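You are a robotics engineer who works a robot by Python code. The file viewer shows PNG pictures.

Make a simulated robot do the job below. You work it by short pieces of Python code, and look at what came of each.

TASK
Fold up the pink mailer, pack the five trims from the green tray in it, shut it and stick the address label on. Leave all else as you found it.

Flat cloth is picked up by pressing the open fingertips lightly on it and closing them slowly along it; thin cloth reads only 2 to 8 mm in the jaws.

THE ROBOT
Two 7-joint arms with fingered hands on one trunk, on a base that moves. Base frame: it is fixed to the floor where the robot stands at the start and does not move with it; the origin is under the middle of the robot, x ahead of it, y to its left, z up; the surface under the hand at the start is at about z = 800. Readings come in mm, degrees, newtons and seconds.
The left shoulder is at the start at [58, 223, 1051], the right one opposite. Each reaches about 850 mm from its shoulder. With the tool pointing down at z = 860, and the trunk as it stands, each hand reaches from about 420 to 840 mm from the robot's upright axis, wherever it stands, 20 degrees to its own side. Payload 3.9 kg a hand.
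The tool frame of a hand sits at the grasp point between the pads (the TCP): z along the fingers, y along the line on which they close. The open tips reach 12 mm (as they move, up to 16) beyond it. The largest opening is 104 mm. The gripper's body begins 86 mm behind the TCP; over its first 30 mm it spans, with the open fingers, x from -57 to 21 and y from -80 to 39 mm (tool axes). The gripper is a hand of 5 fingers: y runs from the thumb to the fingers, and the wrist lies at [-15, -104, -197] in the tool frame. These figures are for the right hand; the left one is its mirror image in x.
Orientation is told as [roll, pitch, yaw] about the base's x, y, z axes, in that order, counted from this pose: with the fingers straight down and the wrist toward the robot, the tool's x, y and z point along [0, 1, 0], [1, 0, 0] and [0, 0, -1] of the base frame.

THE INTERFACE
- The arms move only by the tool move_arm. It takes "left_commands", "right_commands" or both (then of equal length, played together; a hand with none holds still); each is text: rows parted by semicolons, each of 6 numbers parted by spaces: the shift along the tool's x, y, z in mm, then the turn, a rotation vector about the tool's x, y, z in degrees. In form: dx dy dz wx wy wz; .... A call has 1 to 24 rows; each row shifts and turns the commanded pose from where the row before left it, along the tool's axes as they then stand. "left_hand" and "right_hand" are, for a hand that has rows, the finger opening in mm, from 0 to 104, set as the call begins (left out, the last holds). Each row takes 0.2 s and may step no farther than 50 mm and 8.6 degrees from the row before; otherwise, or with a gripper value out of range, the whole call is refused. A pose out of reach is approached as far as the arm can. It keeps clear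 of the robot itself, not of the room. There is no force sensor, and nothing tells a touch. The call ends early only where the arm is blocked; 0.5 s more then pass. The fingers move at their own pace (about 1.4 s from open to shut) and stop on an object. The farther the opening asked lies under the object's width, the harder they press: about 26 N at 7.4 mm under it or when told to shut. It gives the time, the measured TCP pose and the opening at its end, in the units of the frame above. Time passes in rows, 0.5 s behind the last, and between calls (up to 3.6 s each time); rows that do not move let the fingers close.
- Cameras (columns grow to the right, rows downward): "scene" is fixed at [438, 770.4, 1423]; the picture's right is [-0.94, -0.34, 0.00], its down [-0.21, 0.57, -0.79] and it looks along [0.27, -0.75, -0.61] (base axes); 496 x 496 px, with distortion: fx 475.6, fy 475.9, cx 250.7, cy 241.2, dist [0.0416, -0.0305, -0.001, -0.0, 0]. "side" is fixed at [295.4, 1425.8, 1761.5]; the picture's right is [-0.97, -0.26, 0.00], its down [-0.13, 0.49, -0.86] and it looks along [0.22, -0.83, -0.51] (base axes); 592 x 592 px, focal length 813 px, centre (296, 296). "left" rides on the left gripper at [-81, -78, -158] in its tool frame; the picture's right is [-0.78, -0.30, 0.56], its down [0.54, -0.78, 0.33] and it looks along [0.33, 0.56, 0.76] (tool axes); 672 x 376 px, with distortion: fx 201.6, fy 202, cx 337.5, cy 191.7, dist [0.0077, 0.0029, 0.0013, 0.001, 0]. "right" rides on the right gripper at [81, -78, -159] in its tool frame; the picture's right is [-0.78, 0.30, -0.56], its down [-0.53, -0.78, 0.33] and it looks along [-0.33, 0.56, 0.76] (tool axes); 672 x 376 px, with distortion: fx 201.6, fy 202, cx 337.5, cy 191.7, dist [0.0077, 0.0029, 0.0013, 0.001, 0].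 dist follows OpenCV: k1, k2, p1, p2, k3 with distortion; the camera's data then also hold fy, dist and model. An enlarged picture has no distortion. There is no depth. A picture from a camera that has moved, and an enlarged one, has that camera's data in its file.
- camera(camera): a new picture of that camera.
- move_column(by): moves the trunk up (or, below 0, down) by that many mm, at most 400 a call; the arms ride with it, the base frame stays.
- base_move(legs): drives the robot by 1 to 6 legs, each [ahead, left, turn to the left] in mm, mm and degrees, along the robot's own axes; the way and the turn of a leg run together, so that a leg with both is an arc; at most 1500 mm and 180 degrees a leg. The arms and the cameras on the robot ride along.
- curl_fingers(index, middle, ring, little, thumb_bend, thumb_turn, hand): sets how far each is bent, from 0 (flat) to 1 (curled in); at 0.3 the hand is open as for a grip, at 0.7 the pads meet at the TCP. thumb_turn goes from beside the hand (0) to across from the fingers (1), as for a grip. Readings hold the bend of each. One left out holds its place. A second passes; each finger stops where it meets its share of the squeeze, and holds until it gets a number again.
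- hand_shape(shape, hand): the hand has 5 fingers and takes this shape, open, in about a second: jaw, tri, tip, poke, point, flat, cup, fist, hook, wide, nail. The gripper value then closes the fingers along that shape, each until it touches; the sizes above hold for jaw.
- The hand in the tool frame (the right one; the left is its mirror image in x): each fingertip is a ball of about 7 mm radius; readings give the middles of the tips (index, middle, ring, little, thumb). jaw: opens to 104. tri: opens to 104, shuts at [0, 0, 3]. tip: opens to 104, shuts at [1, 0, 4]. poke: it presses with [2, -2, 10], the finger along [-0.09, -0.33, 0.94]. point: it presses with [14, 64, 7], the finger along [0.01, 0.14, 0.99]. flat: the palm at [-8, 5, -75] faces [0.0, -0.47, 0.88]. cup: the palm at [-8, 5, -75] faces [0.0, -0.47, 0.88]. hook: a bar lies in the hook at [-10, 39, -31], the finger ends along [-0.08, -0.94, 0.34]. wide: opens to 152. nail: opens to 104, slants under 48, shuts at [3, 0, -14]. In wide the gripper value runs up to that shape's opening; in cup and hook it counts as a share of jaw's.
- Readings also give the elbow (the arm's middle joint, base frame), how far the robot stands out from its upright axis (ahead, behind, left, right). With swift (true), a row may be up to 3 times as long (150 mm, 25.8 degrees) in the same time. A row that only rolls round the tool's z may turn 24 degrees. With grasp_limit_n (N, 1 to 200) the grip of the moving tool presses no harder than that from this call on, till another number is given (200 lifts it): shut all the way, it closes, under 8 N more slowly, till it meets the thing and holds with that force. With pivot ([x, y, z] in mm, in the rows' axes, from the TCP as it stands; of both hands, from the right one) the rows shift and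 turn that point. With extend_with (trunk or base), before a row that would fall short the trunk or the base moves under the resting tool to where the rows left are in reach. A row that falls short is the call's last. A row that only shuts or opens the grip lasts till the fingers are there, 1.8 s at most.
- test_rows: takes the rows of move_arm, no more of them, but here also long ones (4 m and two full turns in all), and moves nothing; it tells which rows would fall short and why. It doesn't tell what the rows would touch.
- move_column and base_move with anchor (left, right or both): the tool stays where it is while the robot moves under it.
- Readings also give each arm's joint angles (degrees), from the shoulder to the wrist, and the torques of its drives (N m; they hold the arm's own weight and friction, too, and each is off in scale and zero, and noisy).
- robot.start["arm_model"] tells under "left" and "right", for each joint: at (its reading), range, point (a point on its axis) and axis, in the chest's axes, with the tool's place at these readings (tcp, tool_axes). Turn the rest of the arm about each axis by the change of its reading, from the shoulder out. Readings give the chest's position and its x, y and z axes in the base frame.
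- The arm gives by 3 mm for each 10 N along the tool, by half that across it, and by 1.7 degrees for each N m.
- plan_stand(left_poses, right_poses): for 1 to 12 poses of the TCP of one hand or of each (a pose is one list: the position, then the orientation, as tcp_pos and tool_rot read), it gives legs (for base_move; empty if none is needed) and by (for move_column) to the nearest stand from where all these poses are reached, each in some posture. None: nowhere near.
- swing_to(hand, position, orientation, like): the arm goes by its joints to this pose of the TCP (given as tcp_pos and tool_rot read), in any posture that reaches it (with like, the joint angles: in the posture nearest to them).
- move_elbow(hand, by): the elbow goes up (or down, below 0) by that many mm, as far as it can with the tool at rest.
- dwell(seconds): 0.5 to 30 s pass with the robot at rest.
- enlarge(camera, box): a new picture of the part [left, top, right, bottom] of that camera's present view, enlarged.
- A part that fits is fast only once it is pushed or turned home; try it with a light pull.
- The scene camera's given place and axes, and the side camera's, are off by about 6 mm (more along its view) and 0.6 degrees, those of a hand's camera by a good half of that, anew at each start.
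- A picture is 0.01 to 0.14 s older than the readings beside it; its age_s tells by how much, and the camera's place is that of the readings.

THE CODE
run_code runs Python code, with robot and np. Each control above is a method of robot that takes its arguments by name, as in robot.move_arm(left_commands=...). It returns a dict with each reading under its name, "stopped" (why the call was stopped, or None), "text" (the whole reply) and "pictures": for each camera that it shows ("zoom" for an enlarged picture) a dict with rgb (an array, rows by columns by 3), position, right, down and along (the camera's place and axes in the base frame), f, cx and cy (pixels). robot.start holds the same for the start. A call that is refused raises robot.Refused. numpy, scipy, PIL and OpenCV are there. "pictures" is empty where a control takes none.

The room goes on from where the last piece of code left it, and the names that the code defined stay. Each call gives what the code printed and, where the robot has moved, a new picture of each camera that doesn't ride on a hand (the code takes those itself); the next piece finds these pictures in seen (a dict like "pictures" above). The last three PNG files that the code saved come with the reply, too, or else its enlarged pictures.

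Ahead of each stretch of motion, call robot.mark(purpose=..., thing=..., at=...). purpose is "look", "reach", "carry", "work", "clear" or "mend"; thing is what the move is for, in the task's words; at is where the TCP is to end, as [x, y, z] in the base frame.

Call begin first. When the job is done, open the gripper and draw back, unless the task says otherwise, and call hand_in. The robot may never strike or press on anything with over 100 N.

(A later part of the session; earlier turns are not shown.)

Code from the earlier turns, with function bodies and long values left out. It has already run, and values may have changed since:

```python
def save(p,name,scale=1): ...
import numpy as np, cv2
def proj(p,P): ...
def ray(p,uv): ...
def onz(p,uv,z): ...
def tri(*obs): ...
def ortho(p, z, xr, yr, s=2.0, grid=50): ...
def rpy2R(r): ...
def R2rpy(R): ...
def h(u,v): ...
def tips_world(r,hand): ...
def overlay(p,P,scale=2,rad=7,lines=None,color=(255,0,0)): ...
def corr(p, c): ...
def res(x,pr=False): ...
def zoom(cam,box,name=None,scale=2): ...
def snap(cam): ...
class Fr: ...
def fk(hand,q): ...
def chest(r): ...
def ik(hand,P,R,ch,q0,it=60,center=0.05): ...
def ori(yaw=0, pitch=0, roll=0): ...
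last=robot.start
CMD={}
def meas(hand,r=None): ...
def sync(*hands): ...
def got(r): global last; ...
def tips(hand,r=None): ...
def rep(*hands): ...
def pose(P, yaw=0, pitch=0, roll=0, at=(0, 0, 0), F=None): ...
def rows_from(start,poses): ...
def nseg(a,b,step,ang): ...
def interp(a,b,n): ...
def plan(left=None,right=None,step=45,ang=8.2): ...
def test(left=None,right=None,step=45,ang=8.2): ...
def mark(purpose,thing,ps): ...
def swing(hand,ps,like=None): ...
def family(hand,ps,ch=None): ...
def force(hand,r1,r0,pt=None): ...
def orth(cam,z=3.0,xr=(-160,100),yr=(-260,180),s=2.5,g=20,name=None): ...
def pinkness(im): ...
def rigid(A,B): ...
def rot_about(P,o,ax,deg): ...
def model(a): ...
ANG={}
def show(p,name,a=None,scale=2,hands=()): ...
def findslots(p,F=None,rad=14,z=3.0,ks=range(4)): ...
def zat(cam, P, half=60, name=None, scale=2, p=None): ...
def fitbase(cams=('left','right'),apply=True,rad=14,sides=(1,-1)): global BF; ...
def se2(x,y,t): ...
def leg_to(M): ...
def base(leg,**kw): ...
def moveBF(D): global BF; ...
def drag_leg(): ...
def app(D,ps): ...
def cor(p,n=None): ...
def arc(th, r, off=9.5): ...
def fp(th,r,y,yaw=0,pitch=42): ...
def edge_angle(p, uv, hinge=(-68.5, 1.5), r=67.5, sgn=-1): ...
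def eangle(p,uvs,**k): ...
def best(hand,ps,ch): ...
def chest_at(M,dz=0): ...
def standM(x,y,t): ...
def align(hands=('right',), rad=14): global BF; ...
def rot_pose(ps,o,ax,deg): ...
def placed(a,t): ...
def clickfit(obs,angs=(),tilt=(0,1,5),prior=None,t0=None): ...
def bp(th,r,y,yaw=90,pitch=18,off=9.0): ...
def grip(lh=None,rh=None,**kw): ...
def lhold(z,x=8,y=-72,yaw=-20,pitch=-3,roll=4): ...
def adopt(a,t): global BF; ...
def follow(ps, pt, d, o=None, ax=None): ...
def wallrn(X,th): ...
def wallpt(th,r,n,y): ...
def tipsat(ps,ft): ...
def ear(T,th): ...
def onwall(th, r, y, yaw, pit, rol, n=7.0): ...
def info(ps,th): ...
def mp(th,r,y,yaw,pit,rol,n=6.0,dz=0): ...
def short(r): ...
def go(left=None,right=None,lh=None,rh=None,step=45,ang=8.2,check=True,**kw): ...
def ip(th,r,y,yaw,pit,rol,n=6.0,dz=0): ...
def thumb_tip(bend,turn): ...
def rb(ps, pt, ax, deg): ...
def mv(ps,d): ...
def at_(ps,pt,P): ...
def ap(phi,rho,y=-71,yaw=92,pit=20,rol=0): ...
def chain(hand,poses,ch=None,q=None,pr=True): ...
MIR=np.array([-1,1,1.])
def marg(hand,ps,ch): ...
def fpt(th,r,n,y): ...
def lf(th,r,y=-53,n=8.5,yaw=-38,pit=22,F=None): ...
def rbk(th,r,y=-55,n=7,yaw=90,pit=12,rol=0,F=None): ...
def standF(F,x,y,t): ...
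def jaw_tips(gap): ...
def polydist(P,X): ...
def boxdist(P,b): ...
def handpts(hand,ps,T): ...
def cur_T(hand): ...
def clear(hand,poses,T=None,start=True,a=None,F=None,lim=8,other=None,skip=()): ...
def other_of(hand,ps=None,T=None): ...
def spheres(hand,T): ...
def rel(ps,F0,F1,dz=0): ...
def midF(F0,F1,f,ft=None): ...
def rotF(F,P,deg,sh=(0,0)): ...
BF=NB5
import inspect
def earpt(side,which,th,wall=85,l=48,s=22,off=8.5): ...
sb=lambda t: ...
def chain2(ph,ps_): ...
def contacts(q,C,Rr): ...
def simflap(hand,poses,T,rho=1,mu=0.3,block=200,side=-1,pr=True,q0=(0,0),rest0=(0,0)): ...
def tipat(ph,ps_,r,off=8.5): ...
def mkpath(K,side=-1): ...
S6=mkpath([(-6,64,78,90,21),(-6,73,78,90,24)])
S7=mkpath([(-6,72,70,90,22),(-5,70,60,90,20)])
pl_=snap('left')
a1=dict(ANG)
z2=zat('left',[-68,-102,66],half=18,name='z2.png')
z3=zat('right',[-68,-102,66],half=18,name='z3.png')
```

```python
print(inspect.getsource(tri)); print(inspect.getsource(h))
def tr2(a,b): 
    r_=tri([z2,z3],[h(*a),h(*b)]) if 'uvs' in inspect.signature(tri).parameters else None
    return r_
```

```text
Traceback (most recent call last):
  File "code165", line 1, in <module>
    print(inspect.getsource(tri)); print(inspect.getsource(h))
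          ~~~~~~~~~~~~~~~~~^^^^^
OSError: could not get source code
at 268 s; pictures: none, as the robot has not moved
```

```python
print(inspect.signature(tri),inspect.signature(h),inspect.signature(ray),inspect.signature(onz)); print(h(100,100))
def onplane(p,u,v,ax,val):
    o=BF.l(p['position']); d=BF.R.T@np.ravel(ray(p,h(u,v))) if len(inspect.signature(ray).parameters)==2 else BF.R.T@np.ravel(ray(p,*h(u,v)))
    return o+d*(val-o[ax])/d[ax]
for nm,(u,v),x in (('S2',(668,160),-66),('S1',(718,222),-66),('outer top',(778,290),-70.5),('outer lower',(870,470),-70.5),('inner far',(10,690),-64)):
    print(nm,onplane(z2,u,v,0,x).round(1))
for nm,(u,v),x in (('S2',(783,360),-66),('S1',(728,420),-66),('outer top',(676,388),-70.5),('outer lower',(340,750),-70.5),('inner far',(912,3),-64)):
    print(nm,onplane(z3,u,v,0,x).round(1))
```

```text
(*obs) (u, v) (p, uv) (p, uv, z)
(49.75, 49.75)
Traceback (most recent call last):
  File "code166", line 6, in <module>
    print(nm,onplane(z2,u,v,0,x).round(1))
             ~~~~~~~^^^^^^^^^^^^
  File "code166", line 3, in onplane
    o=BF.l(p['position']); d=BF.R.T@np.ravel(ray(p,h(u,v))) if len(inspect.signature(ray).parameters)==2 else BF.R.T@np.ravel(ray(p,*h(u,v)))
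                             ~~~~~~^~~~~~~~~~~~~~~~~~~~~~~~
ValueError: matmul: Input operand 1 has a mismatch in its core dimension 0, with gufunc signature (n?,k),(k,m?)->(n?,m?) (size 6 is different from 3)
at 268 s; pictures: none, as the robot has not moved
```

```python
def onplane(p,u,v,ax,val):
    o,d=ray(p,h(u,v)); o=BF.l(o); d=BF.R.T@np.ravel(d)
    return o+d*(val-o[ax])/d[ax]
def T3(*obs):
    r_=tri(*[(p,h(u,v)) for p,u,v in obs]); X=r_[0] if isinstance(r_,tuple) else r_
    return BF.l(X).round(1), (r_[1] if isinstance(r_,tuple) else None)
for nm,(u,v),x in (('S2',(668,160),-66),('S1',(718,222),-66),('outer top',(778,290),-70.5),('outer lower',(870,470),-70.5),('inner far',(10,690),-64)):
    print(nm,onplane(z2,u,v,0,x).round(1))
for nm,(u,v),x in (('S2',(783,360),-66),('S1',(728,420),-66),('outer top',(676,388),-70.5),('outer lower',(340,750),-70.5),('inner far',(912,3),-64)):
    print(nm,onplane(z3,u,v,0,x).round(1))
print(T3((z2,675,152),(z3,785,362)),T3((z2,730,215),(z3,728,423)),T3((z2,800,275),(z3,678,394)),T3((z2,878,518),(z3,525,283)))
```

```text
S2 [ -66.  -105.5   78.1]
S1 [ -66.  -106.4   72.3]
outer top [ -70.5 -106.5   71.8]
outer lower [ -70.5 -107.4   54.3]
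inner far [-64.  -68.5  71.4]
S2 [ -66.  -109.2   79.6]
S1 [ -66.  -109.6   73. ]
outer top [ -70.5 -111.7   75.1]
outer lower [ -70.5 -111.3   26.6]
inner far [-64.  -53.6  71.5]
(array([ -64.9, -106.2,   76.8]), [0.0, 0.0]) (array([ -65.1, -107.3,   70.7]), [0.1, 0.1]) (array([ -69.4, -107.7,   70.7]), [0.3, 0.3]) (array([ -80.9, -104. ,   68.7]), [0.0, 0.0])
at 268 s; pictures: none, as the robot has not moved
```

```python
ANG.update(F=79.6,B=76.5,oR=90,iR=98,eFR=92,eBR=92,eBL=-7,eFL=-12)
pl_=snap('scene'); z=zat('scene',[0,120,40],half=100); show(z,'z1.png')
J152=jaw_tips(152)
def Lt(s,T=J152): return tipsat(s,T*MIR)[[0,4]].round().tolist()
for rol in (-35,-45):
    LQ=[pose([-52,5,40],0,-2),pose([-45,70,95],0,0,-15),pose([-20,185,70],-8,0,rol),pose([18,188,30],-12,0,rol),pose([18,163,27],-12,0,rol),pose([-20,163,27],-12,0,rol),pose([-18,140,26],0,0,rol),pose([0,115,26],2,0,rol),pose([0,94,26],2,0,rol)]
    print(rol); chain('left',LQ)
clear('left',LQ,T=[104,130,152,152,152,152,152,152,152],lim=10,other=other_of('right'))
for s in LQ: print(Lt(s))
```

```text
-35
l tcp [-52.   5.  40.] wrist [-149.   20.  241.] elb [-386.  186.  149.] [ 61.  18. -56.  91.  35. -82.  36.] e 0.0 mg 33
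l tcp [-45.  70.  95.] wrist [-149.  135.  281.] elb [-415.  244.  184.] [ 66.  30. -51.  89.  58. -71.  31.] e 0.0 mg 44
l tcp [-20. 185.  70.] wrist [-106.  324.  223.] elb [-395.  234.  201.] [ 70.  26. -40.  44.  90. -72. -15.] e 0.0 mg 42
l tcp [ 18. 188.  30.] wrist [-58. 332. 183.] elb [-349.  190.  224.] [ 76.  16. -39.  19.  90. -74. -32.] e 25.9 mg 17
l tcp [ 18. 163.  27.] wrist [-58. 307. 180.] elb [-344.  180.  221.] [ 75.  14. -37.  19.  87. -72. -31.] e 13.7 mg 17
l tcp [-20. 163.  27.] wrist [-96. 307. 180.] elb [-384.  212.  184.] [ 67.  21. -37.  39.  88. -73. -22.] e 0.0 mg 37
l tcp [-18. 140.  26.] wrist [-122.  265.  179.] elb [-422.  228.  152.] [ 59.  27. -39.  60.  81. -62.   1.] e 0.0 mg 50
l tcp [  0. 115.  26.] wrist [-108.  237.  179.] elb [-410.  217.  152.] [ 60.  24. -41.  60.  78. -59.   6.] e 0.0 mg 47
l tcp [-0. 94. 26.] wrist [-108.  216.  179.] elb [-410.  215.  149.] [ 59.  24. -43.  63.  76. -58.  10.] e 0.0 mg 47
-45
l tcp [-52.   5.  40.] wrist [-149.   20.  241.] elb [-386.  186.  149.] [ 61.  18. -56.  91.  35. -82.  36.] e 0.0 mg 33
l tcp [-45.  70.  95.] wrist [-149.  135.  281.] elb [-415.  244.  184.] [ 66.  30. -51.  89.  58. -71.  31.] e 0.0 mg 44
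l tcp [-20. 185.  70.] wrist [-102.  348.  199.] elb [-376.  218.  209.] [ 72.  22. -35.  30.  95. -78. -21.] e 0.0 mg 28
l tcp [ 18. 188.  30.] wrist [-53. 356. 159.] elb [-331.  173.  249.] [ 80.  12. -35.   2.  93. -79. -39.] e 45.6 mg 0
l tcp [ 18. 163.  27.] wrist [-53. 331. 156.] elb [-327.  164.  246.] [ 80.  10. -34.   2.  92. -78. -39.] e 33.5 mg 0
l tcp [-20. 163.  27.] wrist [-91. 331. 156.] elb [-329.  172.  256.] [ 81.  11. -26.   2.  87. -79. -43.] e 31.1 mg 0
l tcp [-18. 140.  26.] wrist [-122.  290.  155.] elb [-512.  -91.  608.] [ 170.  -23.  -21.    2.   91. -115. -172.] e 996.1 mg 0
l tcp [  0. 115.  26.] wrist [-109.  261.  155.] elb [-512.  -91.  608.] [ 170.  -23.  -22.    2.   90. -115. -172.] e 983.2 mg 0
l tcp [-0. 94. 26.] wrist [-109.  240.  155.] elb [-512.  -91.  608.] [ 170.  -23.  -23.    2.   88. -115. -172.] e 968.7 mg 0
  l 0 [-52.   5.  40.] {'base': (-8, 'middle'), 'F': (7, 'thumb'), 'table': (-6, 'middle')}
  l 1 [-45.  70.  95.] {}
  l 2 [-20. 185.  70.] {'bin': (8, 'palm')}
  l 3 [ 18. 188.  30.] {'bin': (-4, 'wrist'), 'eBL': (2, 'index')}
  l 4 [ 18. 163.  27.] {'eBL': (-1, 'index'), 'bin': (-4, 'wrist')}
  l 5 [-20. 163.  27.] {'eBL': (-8, 'index'), 'bin': (-4, 'wrist')}
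  l 6 [-18. 140.  26.] {'eFL': (-8, 'thumb'), 'eBL': (6, 'ring'), 'oL': (9, 'ring'), 'bin': (-1, 'wrist'), 'iL': (10, 'little')}
  l 7 [  0. 115.  26.] {'eFL': (-9, 'thumb'), 'eBL': (-8, 'middle'), 'oL': (9, 'ring'), 'iL': (10, 'little')}
  l 8 [-0. 94. 26.] {'F': (-5, 'thumb'), 'B': (-4, 'index'), 'eFL': (-9, 'thumb'), 'eBL': (-9, 'middle')}
[[31.0, -2.0, 52.0], [-134.0, 5.0, 58.0]]
[[38.0, 67.0, 111.0], [-128.0, 74.0, 109.0]]
[[63.0, 179.0, 86.0], [-101.0, 207.0, 81.0]]
[[100.0, 176.0, 46.0], [-61.0, 216.0, 41.0]]
[[100.0, 151.0, 43.0], [-61.0, 191.0, 38.0]]
[[62.0, 151.0, 43.0], [-99.0, 191.0, 38.0]]
[[65.0, 146.0, 42.0], [-101.0, 151.0, 37.0]]
[[83.0, 124.0, 42.0], [-83.0, 123.0, 37.0]]
[[83.0, 103.0, 42.0], [-83.0, 102.0, 37.0]]
at 268 s; pictures: z1.png
```

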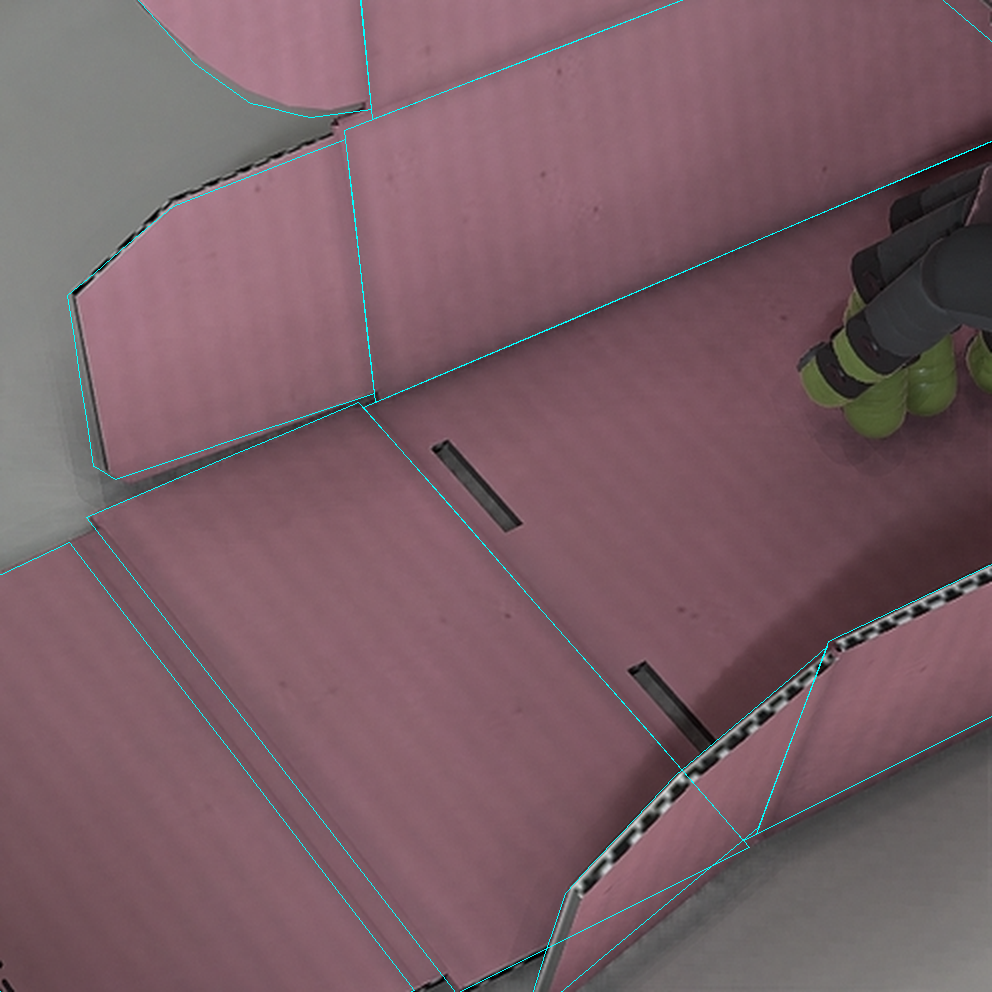

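```python
ANG.update(B=75.5)
LQ=[pose([-52,6,42],0,0),pose([-48,60,92],3,0,-12),pose([-26,150,80],10,0,-30),pose([-20,160,30],13,0,-35),pose([16,160,27],13,0,-35),pose([15,143,27],1,0,-37),pose([2,122,26],1,0,-40),pose([0,104,26],1,0,-42),pose([0,92,26],1,0,-42)]
chain('left',LQ)
Tl=[104,140,152,152,152,152,152,152,152]
clear('left',LQ,T=Tl,lim=12,other=other_of('right'))
for s in LQ: print(Lt(s))
a2=dict(ANG); a2.update(F=88,B=88,eFL=35,eBL=35)
clear('left',LQ[-2:],T=146,start=LQ[-2],a=a2,lim=15)
```

```text
l tcp [-52.   6.  42.] wrist [-156.   21.  239.] elb [-391.  187.  143.] [ 60.  18. -55.  93.  33. -81.  36.] e 0.0 mg 34
l tcp [-48.  60.  92.] wrist [-155.  110.  282.] elb [-411.  240.  183.] [ 66.  29. -53.  92.  52. -74.  37.] e 0.0 mg 41
l tcp [-26. 150.  80.] wrist [-148.  242.  243.] elb [-443.  261.  176.] [ 62.  35. -45.  76.  71. -61.  25.] e 0.0 mg 54
l tcp [-20. 160.  30.] wrist [-150.  259.  183.] elb [-451.  252.  152.] [ 57.  33. -43.  70.  74. -53.  21.] e 0.0 mg 56
l tcp [ 16. 160.  27.] wrist [-114.  259.  180.] elb [-415.  229.  161.] [ 61.  27. -43.  58.  75. -53.  15.] e 0.0 mg 50
l tcp [ 15. 143.  27.] wrist [-91. 272. 175.] elb [-388.  209.  172.] [ 65.  21. -40.  46.  84. -61.  -5.] e 0.0 mg 44
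l tcp [  2. 122.  26.] wrist [-104.  258.  167.] elb [-404.  212.  154.] [ 60.  23. -39.  53.  84. -60.  -1.] e 0.0 mg 46
l tcp [  0. 104.  26.] wrist [-106.  245.  162.] elb [-407.  209.  145.] [ 59.  22. -38.  56.  84. -60.   2.] e 0.0 mg 45
l tcp [-0. 92. 26.] wrist [-106.  233.  162.] elb [-408.  206.  142.] [ 58.  22. -38.  58.  82. -59.   4.] e 0.0 mg 45
  l 0 [-52.   6.  42.] {'base': (-8, 'index'), 'F': (7, 'thumb'), 'table': (-7, 'middle')}
  l 1 [-48.  60.  92.] {}
  l 2 [-26. 150.  80.] {}
  l 3 [-20. 160.  30.] {'eFL': (-1, 'thumb')}
  l 4 [ 16. 160.  27.] {'eFL': (-7, 'thumb'), 'eBL': (4, 'index')}
  l 5 [ 15. 143.  27.] {'eFL': (8, 'thumb'), 'eBL': (-6, 'index')}
  l 6 [  2. 122.  26.] {'eFL': (-9, 'thumb'), 'eBL': (-9, 'middle')}
  l 7 [  0. 104.  26.] {'B': (-1, 'index'), 'eFL': (-8, 'thumb'), 'eBL': (-7, 'middle'), 'F': (3, 'thumb')}
  l 8 [-0. 92. 26.] {'F': (-6, 'thumb'), 'B': (-5, 'index'), 'eFL': (-9, 'thumb'), 'eBL': (-9, 'middle'), 'lid': (12, 'index'), 'dL': (11, 'index')}
[[31.0, -1.0, 57.0], [-135.0, 6.0, 57.0]]
[[35.0, 61.0, 108.0], [-131.0, 59.0, 107.0]]
[[55.0, 166.0, 96.0], [-109.0, 143.0, 93.0]]
[[60.0, 181.0, 46.0], [-103.0, 150.0, 42.0]]
[[96.0, 181.0, 43.0], [-67.0, 150.0, 39.0]]
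[[98.0, 148.0, 43.0], [-68.0, 151.0, 39.0]]
[[85.0, 128.0, 42.0], [-81.0, 130.0, 37.0]]
[[83.0, 110.0, 42.0], [-83.0, 113.0, 37.0]]
[[83.0, 98.0, 42.0], [-83.0, 101.0, 37.0]]
  l 0 [  0. 104.  26.] {'F': (4, 'thumb'), 'B': (3, 'index'), 'eFL': (-1, 'thumb'), 'eBL': (-2, 'index'), 'dL': (9, 'index'), 'oL': (12, 'little'), 'table': (12, 'ring')}
  l 1 [-0. 92. 26.] {'F': (-4, 'thumb'), 'B': (-5, 'index'), 'lid': (8, 'index'), 'eFL': (-8, 'thumb'), 'eBL': (-9, 'index'), 'dL': (4, 'index'), 'oL': (12, 'little'), 'table': (12, 'ring')}
at 268 s; pictures: none, as the robot has not moved
```

```python
LQ[2]=pose([-28,152,80],12,0,-30); LQ[3]=pose([-25,163,30],16,0,-35); LQ[4]=pose([16,163,27],16,0,-35)
Rk=mkpath([(-5,71,67,90,21)])
mark('reach','left corners of the pink mailer',LQ[-1])
go(left=[pose([-58,3,18],0,-3),pose([-56,6,44],0,0)],right=Rk,step=[6,15])
go(left=LQ[1:4],lh=152,step=[35,35,20])
rep()
pl_=snap('left'); fitbase(cams=('left',),apply=True)
show(pl_,'l.png',scale=2,hands=('left',))
z=zat('scene',[0,110,40],half=130); show(z,'z1.png',hands=('left',))
```

```text
left t 272.9 box [-30.  161.4  32.7] ypr [ 15.1  -1.9 -35.7] err [-5.  -1.6  2.7] 2.2 gap 152.0 bend [0.14, 0.16, 0.13, 0.02, 0.0, 1.0]
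   tips [ 49.4 186.6  45.5] [ 45.7 199.3  34.5] [ 41.5 214.   28.3] [ 28.1 235.3  32.4] [-112.4  141.8   53.6] 
   q [ 47.1  21.3 -16.4  73.7  54.7 -69.9  17.9] elb [-436.4  199.4  100.7]
right t 272.9 box [-15.2 -97.   73.9] ypr [90.4 22.5 -1. ] err [ 0.8  1.  13. ] 1.8 gap 40.6 bend [0.55, 0.54, 0.55, 0.55, 0.54, 1.0]
   tips [-21.6 -71.2  81. ] [ -3.  -70.6  81. ] [ 12.3 -71.4  84.9] [ 27.8 -75.1  97. ] [ -14.7 -121.5   60.3] 
   q [ 75.4  43.4 -77.8  85.7 -62.5  39.  128.8] elb [-165.  -520.9  236.9]
   left 2 1.2 3.0 0.95
   left 3 0.8 2.7 0.95
   left 0 2.8 -0.7 0.84
   left 1 1.8 -1.0 0.82
shift [1.7 1. ] turn 0.36 resid 1.9
BF [490.8 125.8 799. ] -39.28
at 273 s; pictures: scene, side, l.png, z1.png
```

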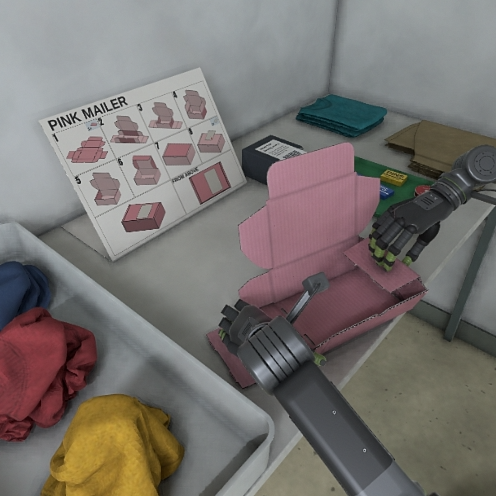

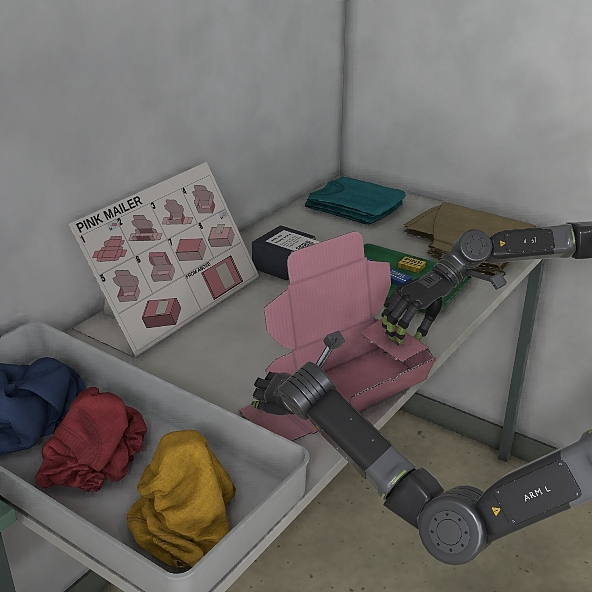

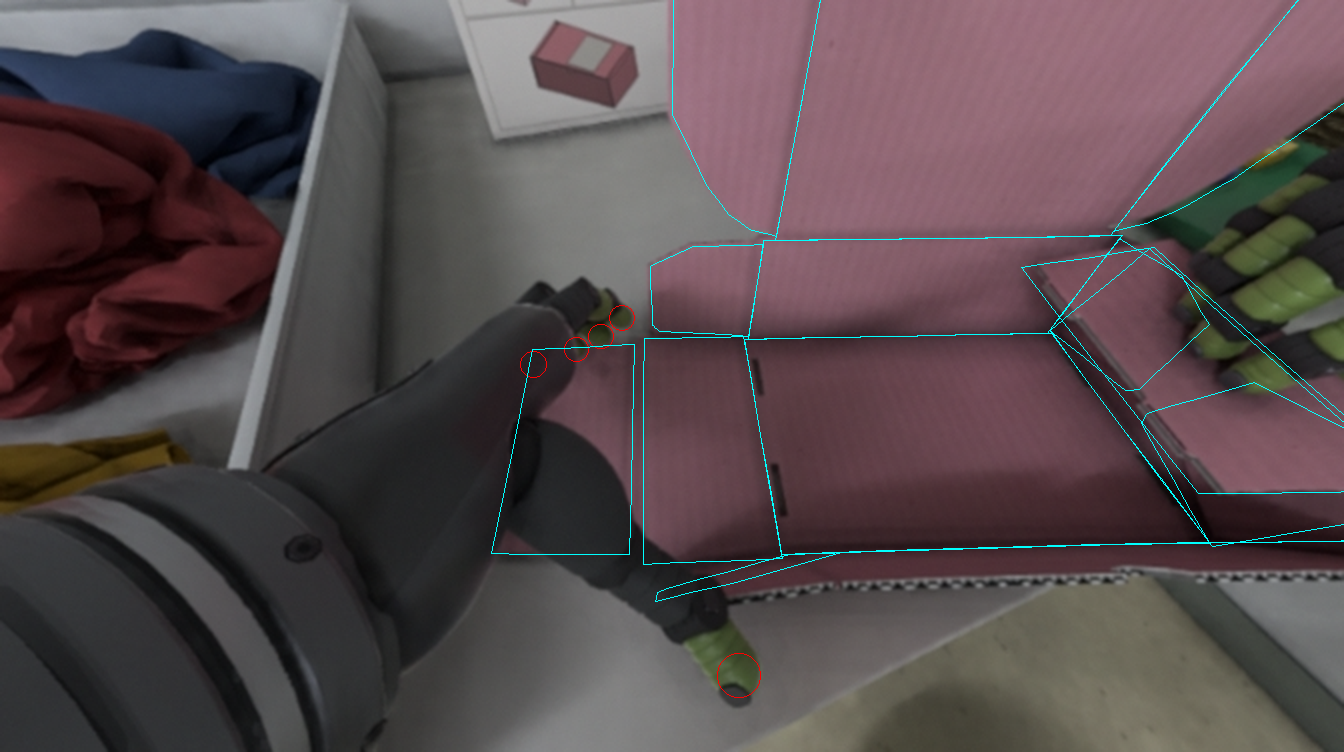

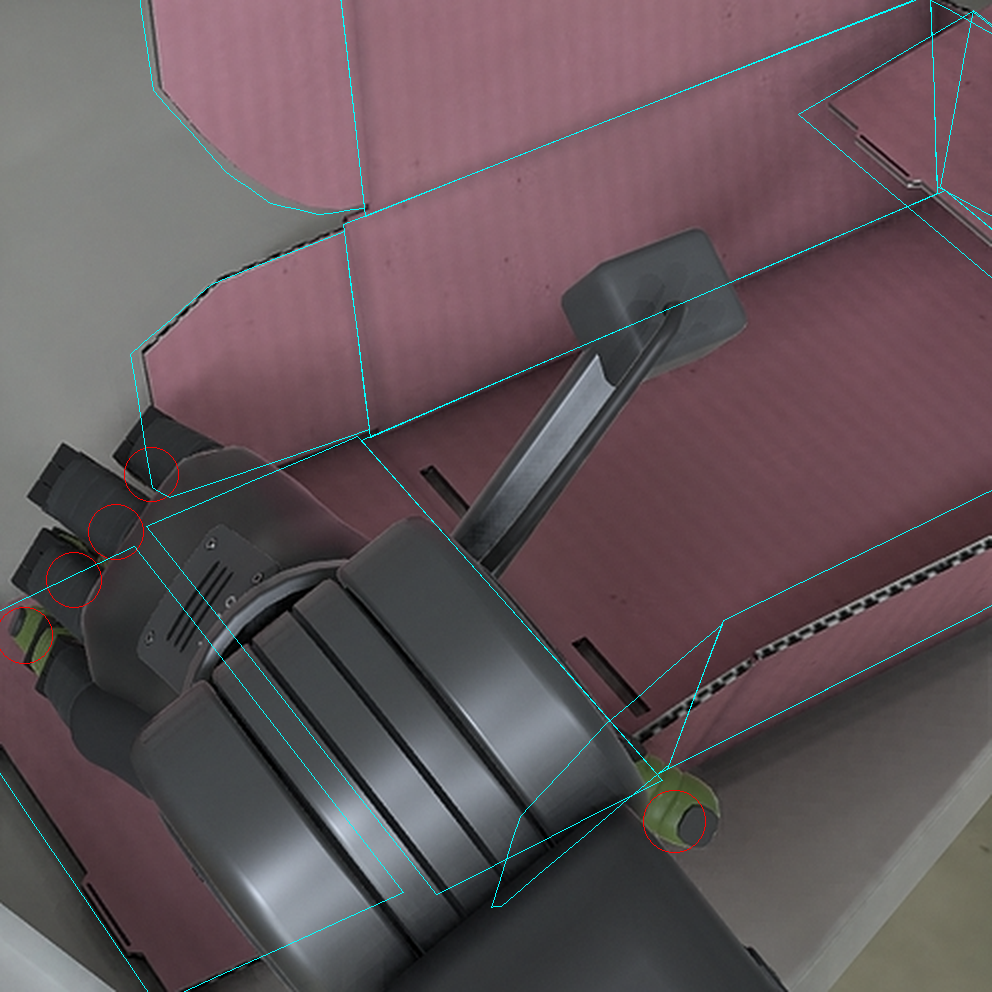

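```python
LQ2=[pose([-40,166,40],16,2,-38),pose([-52,168,36],16,5,-41),pose([-48,168,25],16,7,-43),pose([-15,168,25],16,7,-42)]
chain('left',LQ2)
a2=dict(ANG); a2.update(F=77)
clear('left',LQ2,a=a2,lim=12)
for s in LQ2: print(tipsat(s,cur_T('left')*MIR)[[0,2,4]].round().tolist())
```

```text
l tcp [-40. 166.  40.] wrist [-181.  264.  182.] elb [-469.  217.   96.] [ 44.  26. -19.  78.  60. -63.  20.] e 0.0 mg 49
l tcp [-52. 168.  36.] wrist [-202.  271.  165.] elb [-492.  226.   90.] [ 40.  29. -19.  81.  65. -58.  18.] e 0.0 mg 52
l tcp [-48. 168.  25.] wrist [-203.  275.  145.] elb [-496.  224.   86.] [ 39.  29. -19.  79.  69. -54.  14.] e 0.0 mg 52
l tcp [-15. 168.  25.] wrist [-170.  272.  148.] elb [-465.  218.  100.] [ 45.  26. -23.  71.  69. -52.  12.] e 0.0 mg 49
  l 0 [-40. 166.  40.] {'eFL': (8, 'thumb')}
  l 1 [-52. 168.  36.] {'bin': (7, 'palm')}
  l 2 [-48. 168.  25.] {'bin': (-7, 'wrist')}
  l 3 [-15. 168.  25.] {'bin': (-5, 'wrist'), 'eFL': (-9, 'thumb')}
[[38.0, 193.0, 58.0], [31.0, 220.0, 40.0], [-123.0, 146.0, 55.0]]
[[25.0, 195.0, 58.0], [19.0, 221.0, 39.0], [-136.0, 148.0, 46.0]]
[[28.0, 195.0, 50.0], [23.0, 221.0, 29.0], [-133.0, 149.0, 32.0]]
[[61.0, 195.0, 50.0], [56.0, 221.0, 30.0], [-100.0, 148.0, 32.0]]
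at 273 s; pictures: none, as the robot has not moved
```

```python
LQ2=[pose([-40,163,42],17,0,-35),pose([-54,162,38],19,3,-35),pose([-50,162,27],19,5,-35),pose([-15,162,27],18,5,-35),pose([14,161,27],17,3,-35)]
clear('left',LQ2,a=a2,lim=18)
for s in LQ2: print(tipsat(s,cur_T('left')*MIR)[[0,2,4]].round().tolist())
```

```text
l 0 [-40. 163.  42.] {'eFL': (8, 'thumb')}
  l 1 [-54. 162.  38.] {}
  l 2 [-50. 162.  27.] {}
  l 3 [-15. 162.  27.] {'eFL': (-10, 'thumb')}
  l 4 [ 14. 161.  27.] {'eFL': (-10, 'thumb'), 'eBL': (11, 'index')}
[[38.0, 190.0, 58.0], [30.0, 218.0, 41.0], [-122.0, 140.0, 60.0]]
[[22.0, 192.0, 58.0], [14.0, 219.0, 41.0], [-136.0, 136.0, 52.0]]
[[26.0, 192.0, 50.0], [18.0, 219.0, 33.0], [-133.0, 136.0, 38.0]]
[[61.0, 190.0, 50.0], [54.0, 218.0, 33.0], [-98.0, 138.0, 38.0]]
[[91.0, 188.0, 47.0], [84.0, 216.0, 30.0], [-69.0, 138.0, 41.0]]
at 273 s; pictures: none, as the robot has not moved
```

```python
mark('mend','front left ear of the pink mailer',LQ2[-1])
go(left=LQ2,step=[10,12,10,10,9])
rep('left')
pl_=snap('left'); fitbase(cams=('left',),apply=True)
a2=dict(ANG); a2.update(F=80,eFL=30)
show(pl_,'l.png',a=a2,scale=2,hands=('left',))
z=zat('scene',[0,110,40],half=130); show(z,'z1.png',a=a2,hands=('left',))
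```

```text
left t 276.3 box [ 14.1 155.   14.2] ypr [ 16.6   2.5 -34.9] err [  0.1  -6.  -12.8] 0.7 gap 152.0 bend [0.14, 0.16, 0.13, 0.01, 0.0, 1.0]
   tips [ 91.8 181.6  33.4] [ 88.5 194.6  22.6] [ 84.4 209.4  16.6] [ 70.9 231.1  21.5] [-69.2 138.7  23. ] 
   q [ 49.3  17.5 -18.8  66.   52.1 -60.3  14.8] elb [-419.9  188.1  103.2]
   left 2 2.8 1.3 0.95
   left 0 2.8 -3.3 0.81
shift [ 2.8 -1. ] turn 0.0 resid 2.3
BF [492.3 123.2 799. ] -39.28
at 276 s; pictures: scene, side, l.png, z1.png
```

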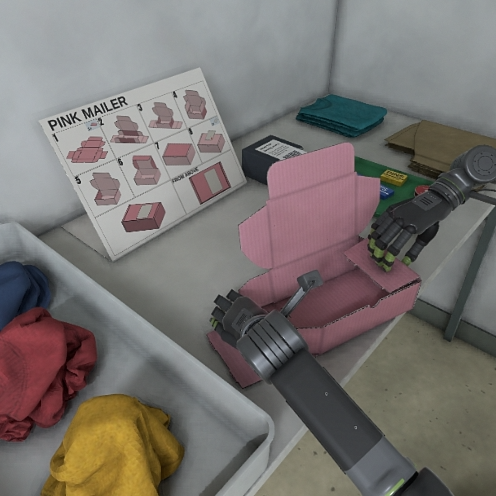

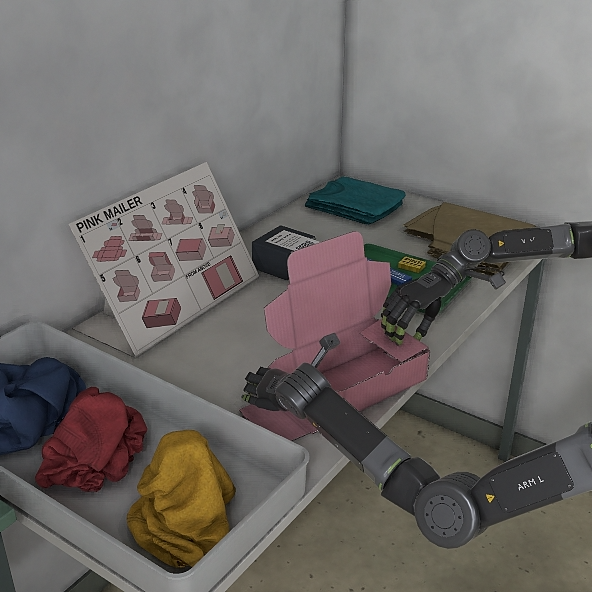

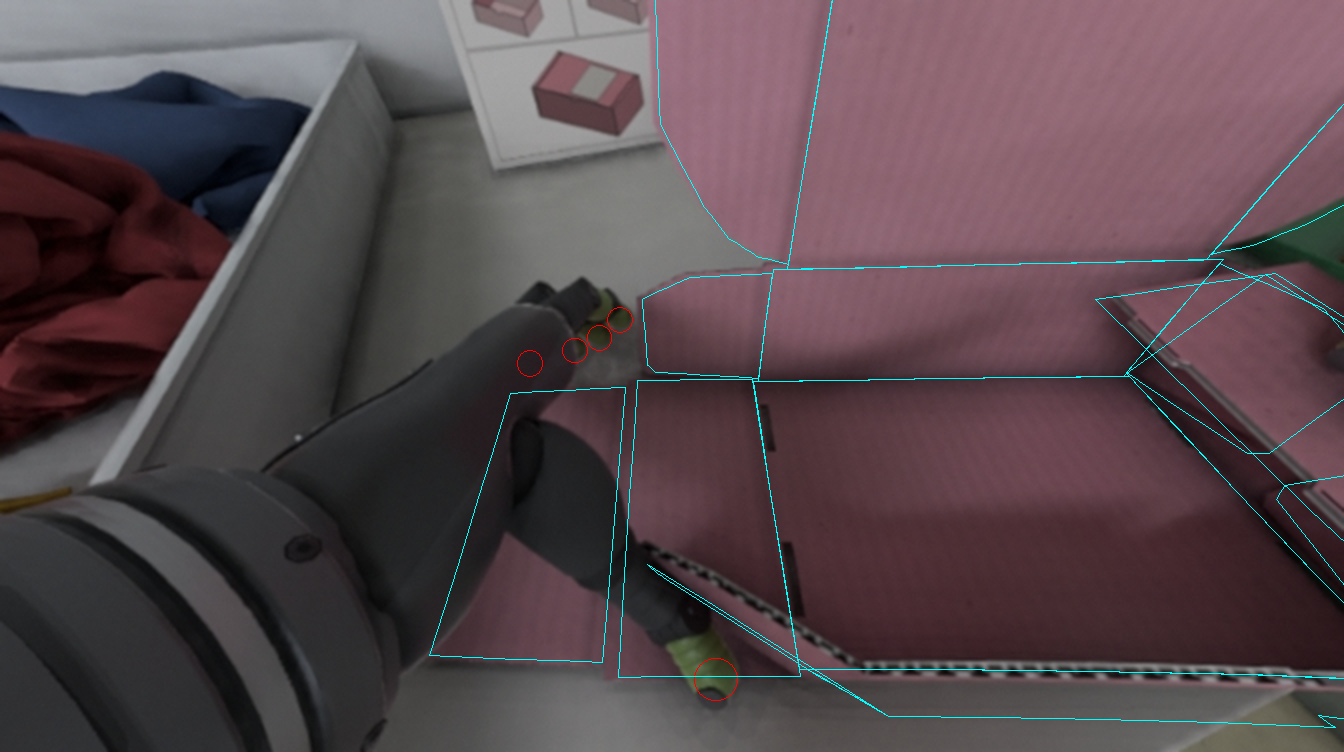

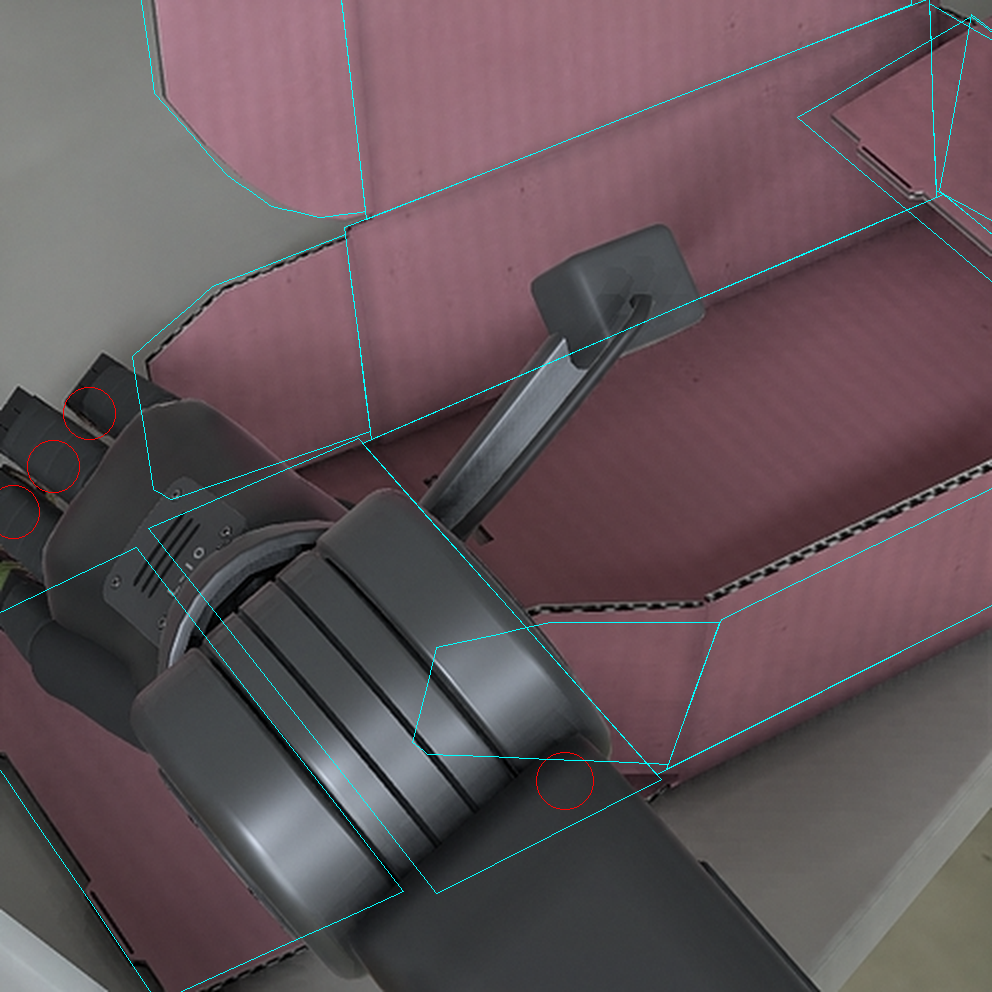

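```python
print(last['text'])
rep('right')
```

```text
time_s: 276.3
left_tcp_pos: [599.8, 236.8, 813.2]
left_tool_rot: [-34.9, -2.5, -22.7]
left_finger_gap: 152.0
left_shape: wide
left_bend: [0.14, 0.16, 0.13, 0.01, 0.0, 1.0]
left_fingertips: [[-6.2, 82.8, -14.7], [11.0, 82.9, -13.5], [27.0, 82.9, -17.4], [44.3, 76.4, -35.7], [-0.4, -84.0, -14.9]]
left_joint angles: [49.3, 17.5, -18.8, 66.0, 52.1, -60.3, 14.8]
left_joint torques: [13.2, 3.36, 1.66, 6.34, 0.49, 0.97, 0.15]
left_elbow: [284.8, 537.2, 902.2]
right_tcp_pos: [416.7, 63.1, 872.1]
right_tool_rot: [-0.8, -22.6, 50.9]
right_finger_gap: 41.0
right_shape: wide
right_bend: [0.55, 0.55, 0.55, 0.55, 0.54, 1.0]
right_fingertips: [[6.3, 26.6, 3.2], [-11.5, 27.0, 4.3], [-27.7, 27.7, 0.0], [-43.4, 28.8, -12.3], [-0.2, -27.8, 3.2]]
right_joint angles: [75.4, 43.5, -77.7, 86.0, -62.4, 39.2, 128.8]
right_joint torques: [8.24, 5.63, 0.05, -2.41, -1.07, 1.2, -0.28]
right_elbow: [28.6, -172.3, 1031.8]
left joints allow a turn about the tool's z of: [50.0, -90.0]
trunk travel left (down, up): [-233.0, 158.0]
robot x, y, heading: [-81.7, 331.5, -20.3]
stands out: [765.0, 402.0, 383.0, 507.0]
chest position: [-81.0, 332.7, 1116.7]
chest axes: [[0.9342, -0.345, -0.0908], [0.3464, 0.9381, -0.0004], [0.0853, -0.0311, 0.9959]]
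right t 276.3 box [-20.5 -94.4  73.1] ypr [90.2 22.6 -0.8] err [ 0.6  3.5 12.2] 1.8 gap 41.0 bend [0.55, 0.55, 0.55, 0.55, 0.54, 1.0]
   tips [-26.9 -68.6  80.3] [ -9.  -67.8  79.7] [  7.1 -68.9  84.1] [ 22.6 -72.6  96.1] [ -20.2 -118.8   59.5] 
   q [ 75.4  43.5 -77.7  86.  -62.4  39.2 128.8] elb [-171.9 -522.3  232.8]
at 276 s; pictures: none, as the robot has not moved
```

```python
LQ3=[pose([21,160,29],15,2,-35),pose([19,145,29],3,0,-37),pose([4,128,29],1,0,-40),pose([0,114,29],1,0,-41)]
mark('work','front and back walls of the pink mailer',pose([0,98,27],1,0,-42))
go(left=LQ3,step=7,ang=4)
rep()
pl_=snap('left'); fitbase(cams=('left',),apply=False)
a2=dict(ANG); a2.update(F=85,B=82,eFL=20,eBL=15)
show(pl_,'l.png',a=a2,scale=2,hands=('left',))
z=zat('scene',[0,60,40],half=150); show(z,'z1.png',a=a2,hands=('left',))
```

```text
left t 279.3 box [ -1.8 108.2  16.1] ypr [  0.6  -0.6 -41.4] err [ -1.8  -5.8 -12.9] 0.8 gap 151.8 bend [0.15, 0.16, 0.13, 0.0, 0.0, 1.0]
   tips [ 78.7 112.7  29.9] [ 80.9 126.2  18.1] [ 80.7 140.8  10.4] [ 74.2 166.3  13. ] [-85.6 118.6  28.7] 
   q [ 53.7  14.  -17.6  55.5  66.1 -69.6  -1.8] elb [-397.   174.9  119. ]
right t 279.3 box [-20.  -94.5  73.1] ypr [90.1 22.6 -0.8] err [ 1.1  3.4 12.2] 1.8 gap 40.9 bend [0.55, 0.55, 0.55, 0.55, 0.54, 1.0]
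   tips [-26.3 -68.7  80.3] [ -8.5 -68.   79.7] [  7.6 -69.1  84.1] [ 23.2 -72.8  96.1] [ -19.8 -119.    59.5] 
   q [ 75.4  43.5 -77.8  86.  -62.4  39.1 128.8] elb [-171.9 -522.3  232.8]
   left 2 -2.2 1.0 0.94
   left 0 -2.2 -2.7 0.8
   left 1 -3.5 -2.7 0.79
shift [-2.6 -1.4] turn -0.0 resid 2.4
at 279 s; pictures: scene, side, l.png, z1.png
```

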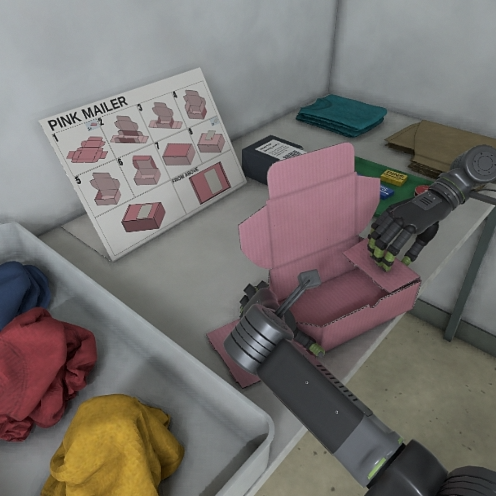

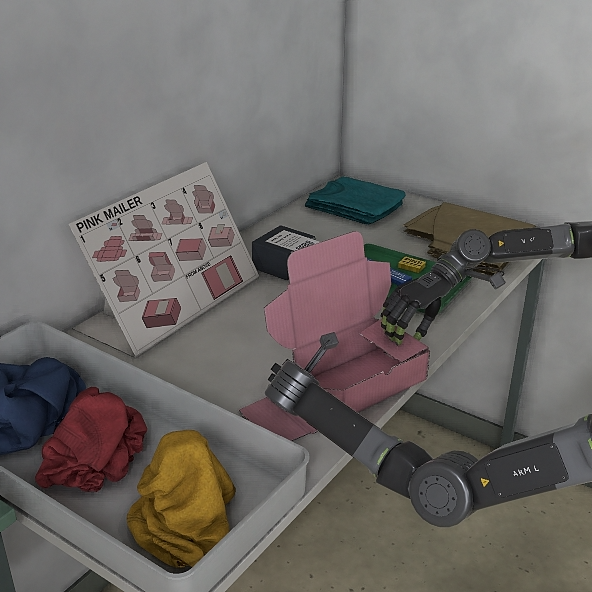

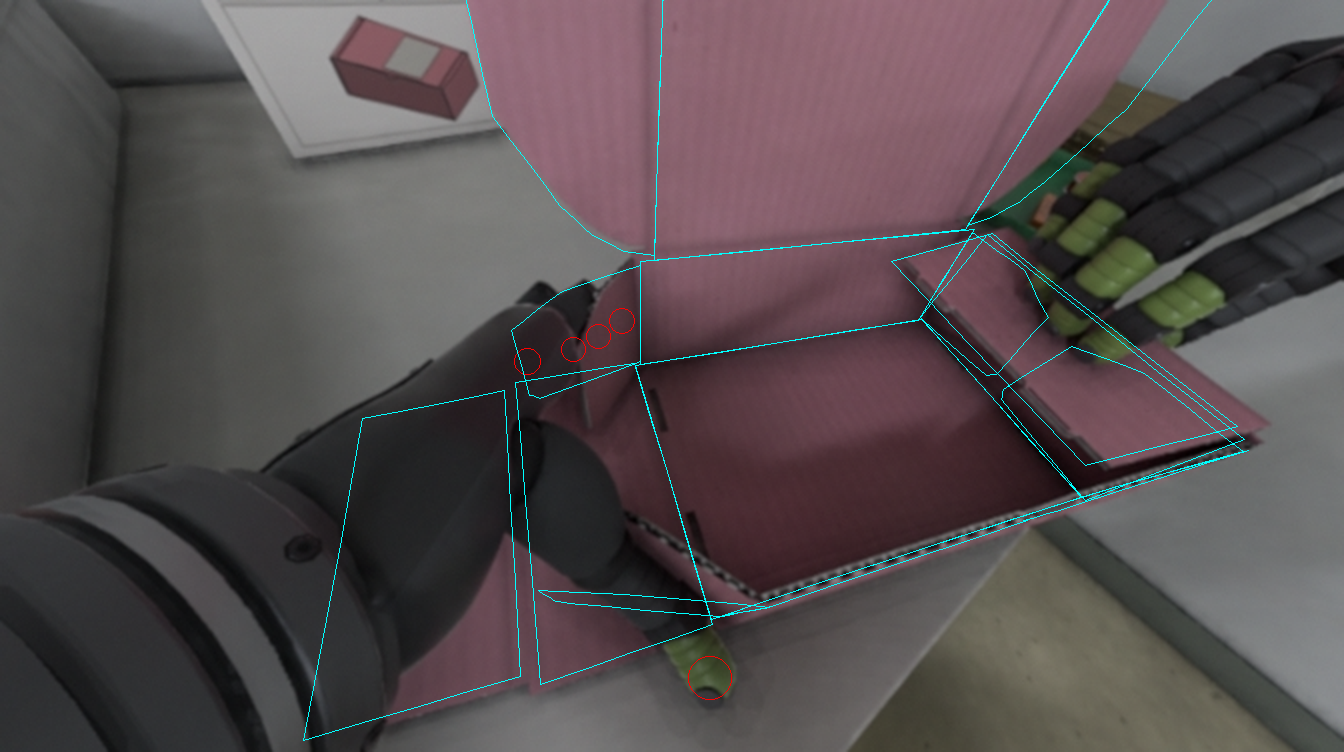

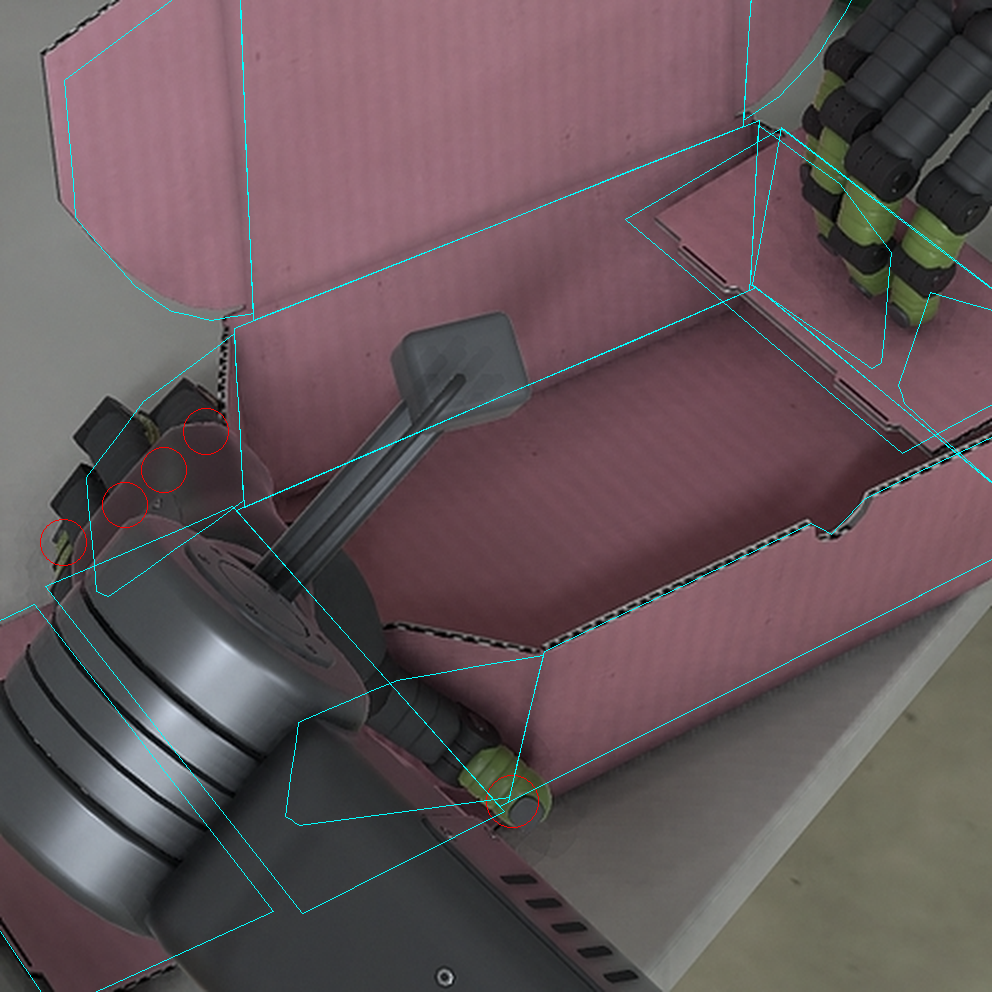

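```python
fitbase(cams=('left',),apply=True)
sync('left')
def sh(ps,d): return (ps[0]+BF.R@np.array(d,float),ps[1])
Rk=[sh(CMD['right'],[0,-3,14])]
LQ4=[pose([0,108,24],1,0,-42),pose([0,100,26],1,0,-42)]
go(left=LQ4,right=Rk,step=4,ang=4)
rep()
pl_=snap('left')
a2=dict(ANG); a2.update(F=88,B=86,eFL=55,eBL=55,iR=88)
show(pl_,'l.png',a=a2,scale=2,hands=('left',))
z=zat('scene',[0,0,40],half=170); show(z,'z1.png',a=a2,hands=('left',))
z2=zat('right',[-40,-85,60],half=60,name='z2.png')
```

```text
left 2 -2.2 1.0 0.94
   left 0 -2.2 -2.7 0.8
   left 1 -3.5 -2.7 0.79
shift [-2.6 -1.4] turn -0.0 resid 2.4
BF [489.4 123.7 799. ] -39.28
left t 281.3 box [  2.7 100.1  26.1] ypr [  1.   -0.2 -41.9] err [2.7 0.1 0.1] 0.2 gap 151.9 bend [0.14, 0.16, 0.13, 0.0, 0.0, 1.0]
   tips [ 86.2 105.5  41.2] [ 85.3 118.7  28.5] [ 85.  133.2  20.7] [ 78.8 160.8  22.7] [-82.1 110.5  38.1] 
   q [ 52.8  13.9 -17.7  59.3  65.3 -69.7   1.4] elb [-400.7  175.3  114.3]
right t 281.3 box [-14.5 -99.7  74.5] ypr [89.7 21.3 -0.1] err [ 4.  -0.2 -0.4] 0.3 gap 40.6 bend [0.55, 0.55, 0.55, 0.55, 0.54, 1.0]
   tips [-20.6 -73.7  81.2] [ -2.8 -73.1  80.3] [ 13.4 -74.1  84.6] [ 29.  -77.6  96.5] [ -14.5 -125.4   61.2] 
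   q [ 76.8  44.  -78.7  86.6 -63.2  40.  130.9] elb [-170.4 -523.   239.3]
at 281 s; pictures: scene, side, l.png, z1.png, z2.png
```

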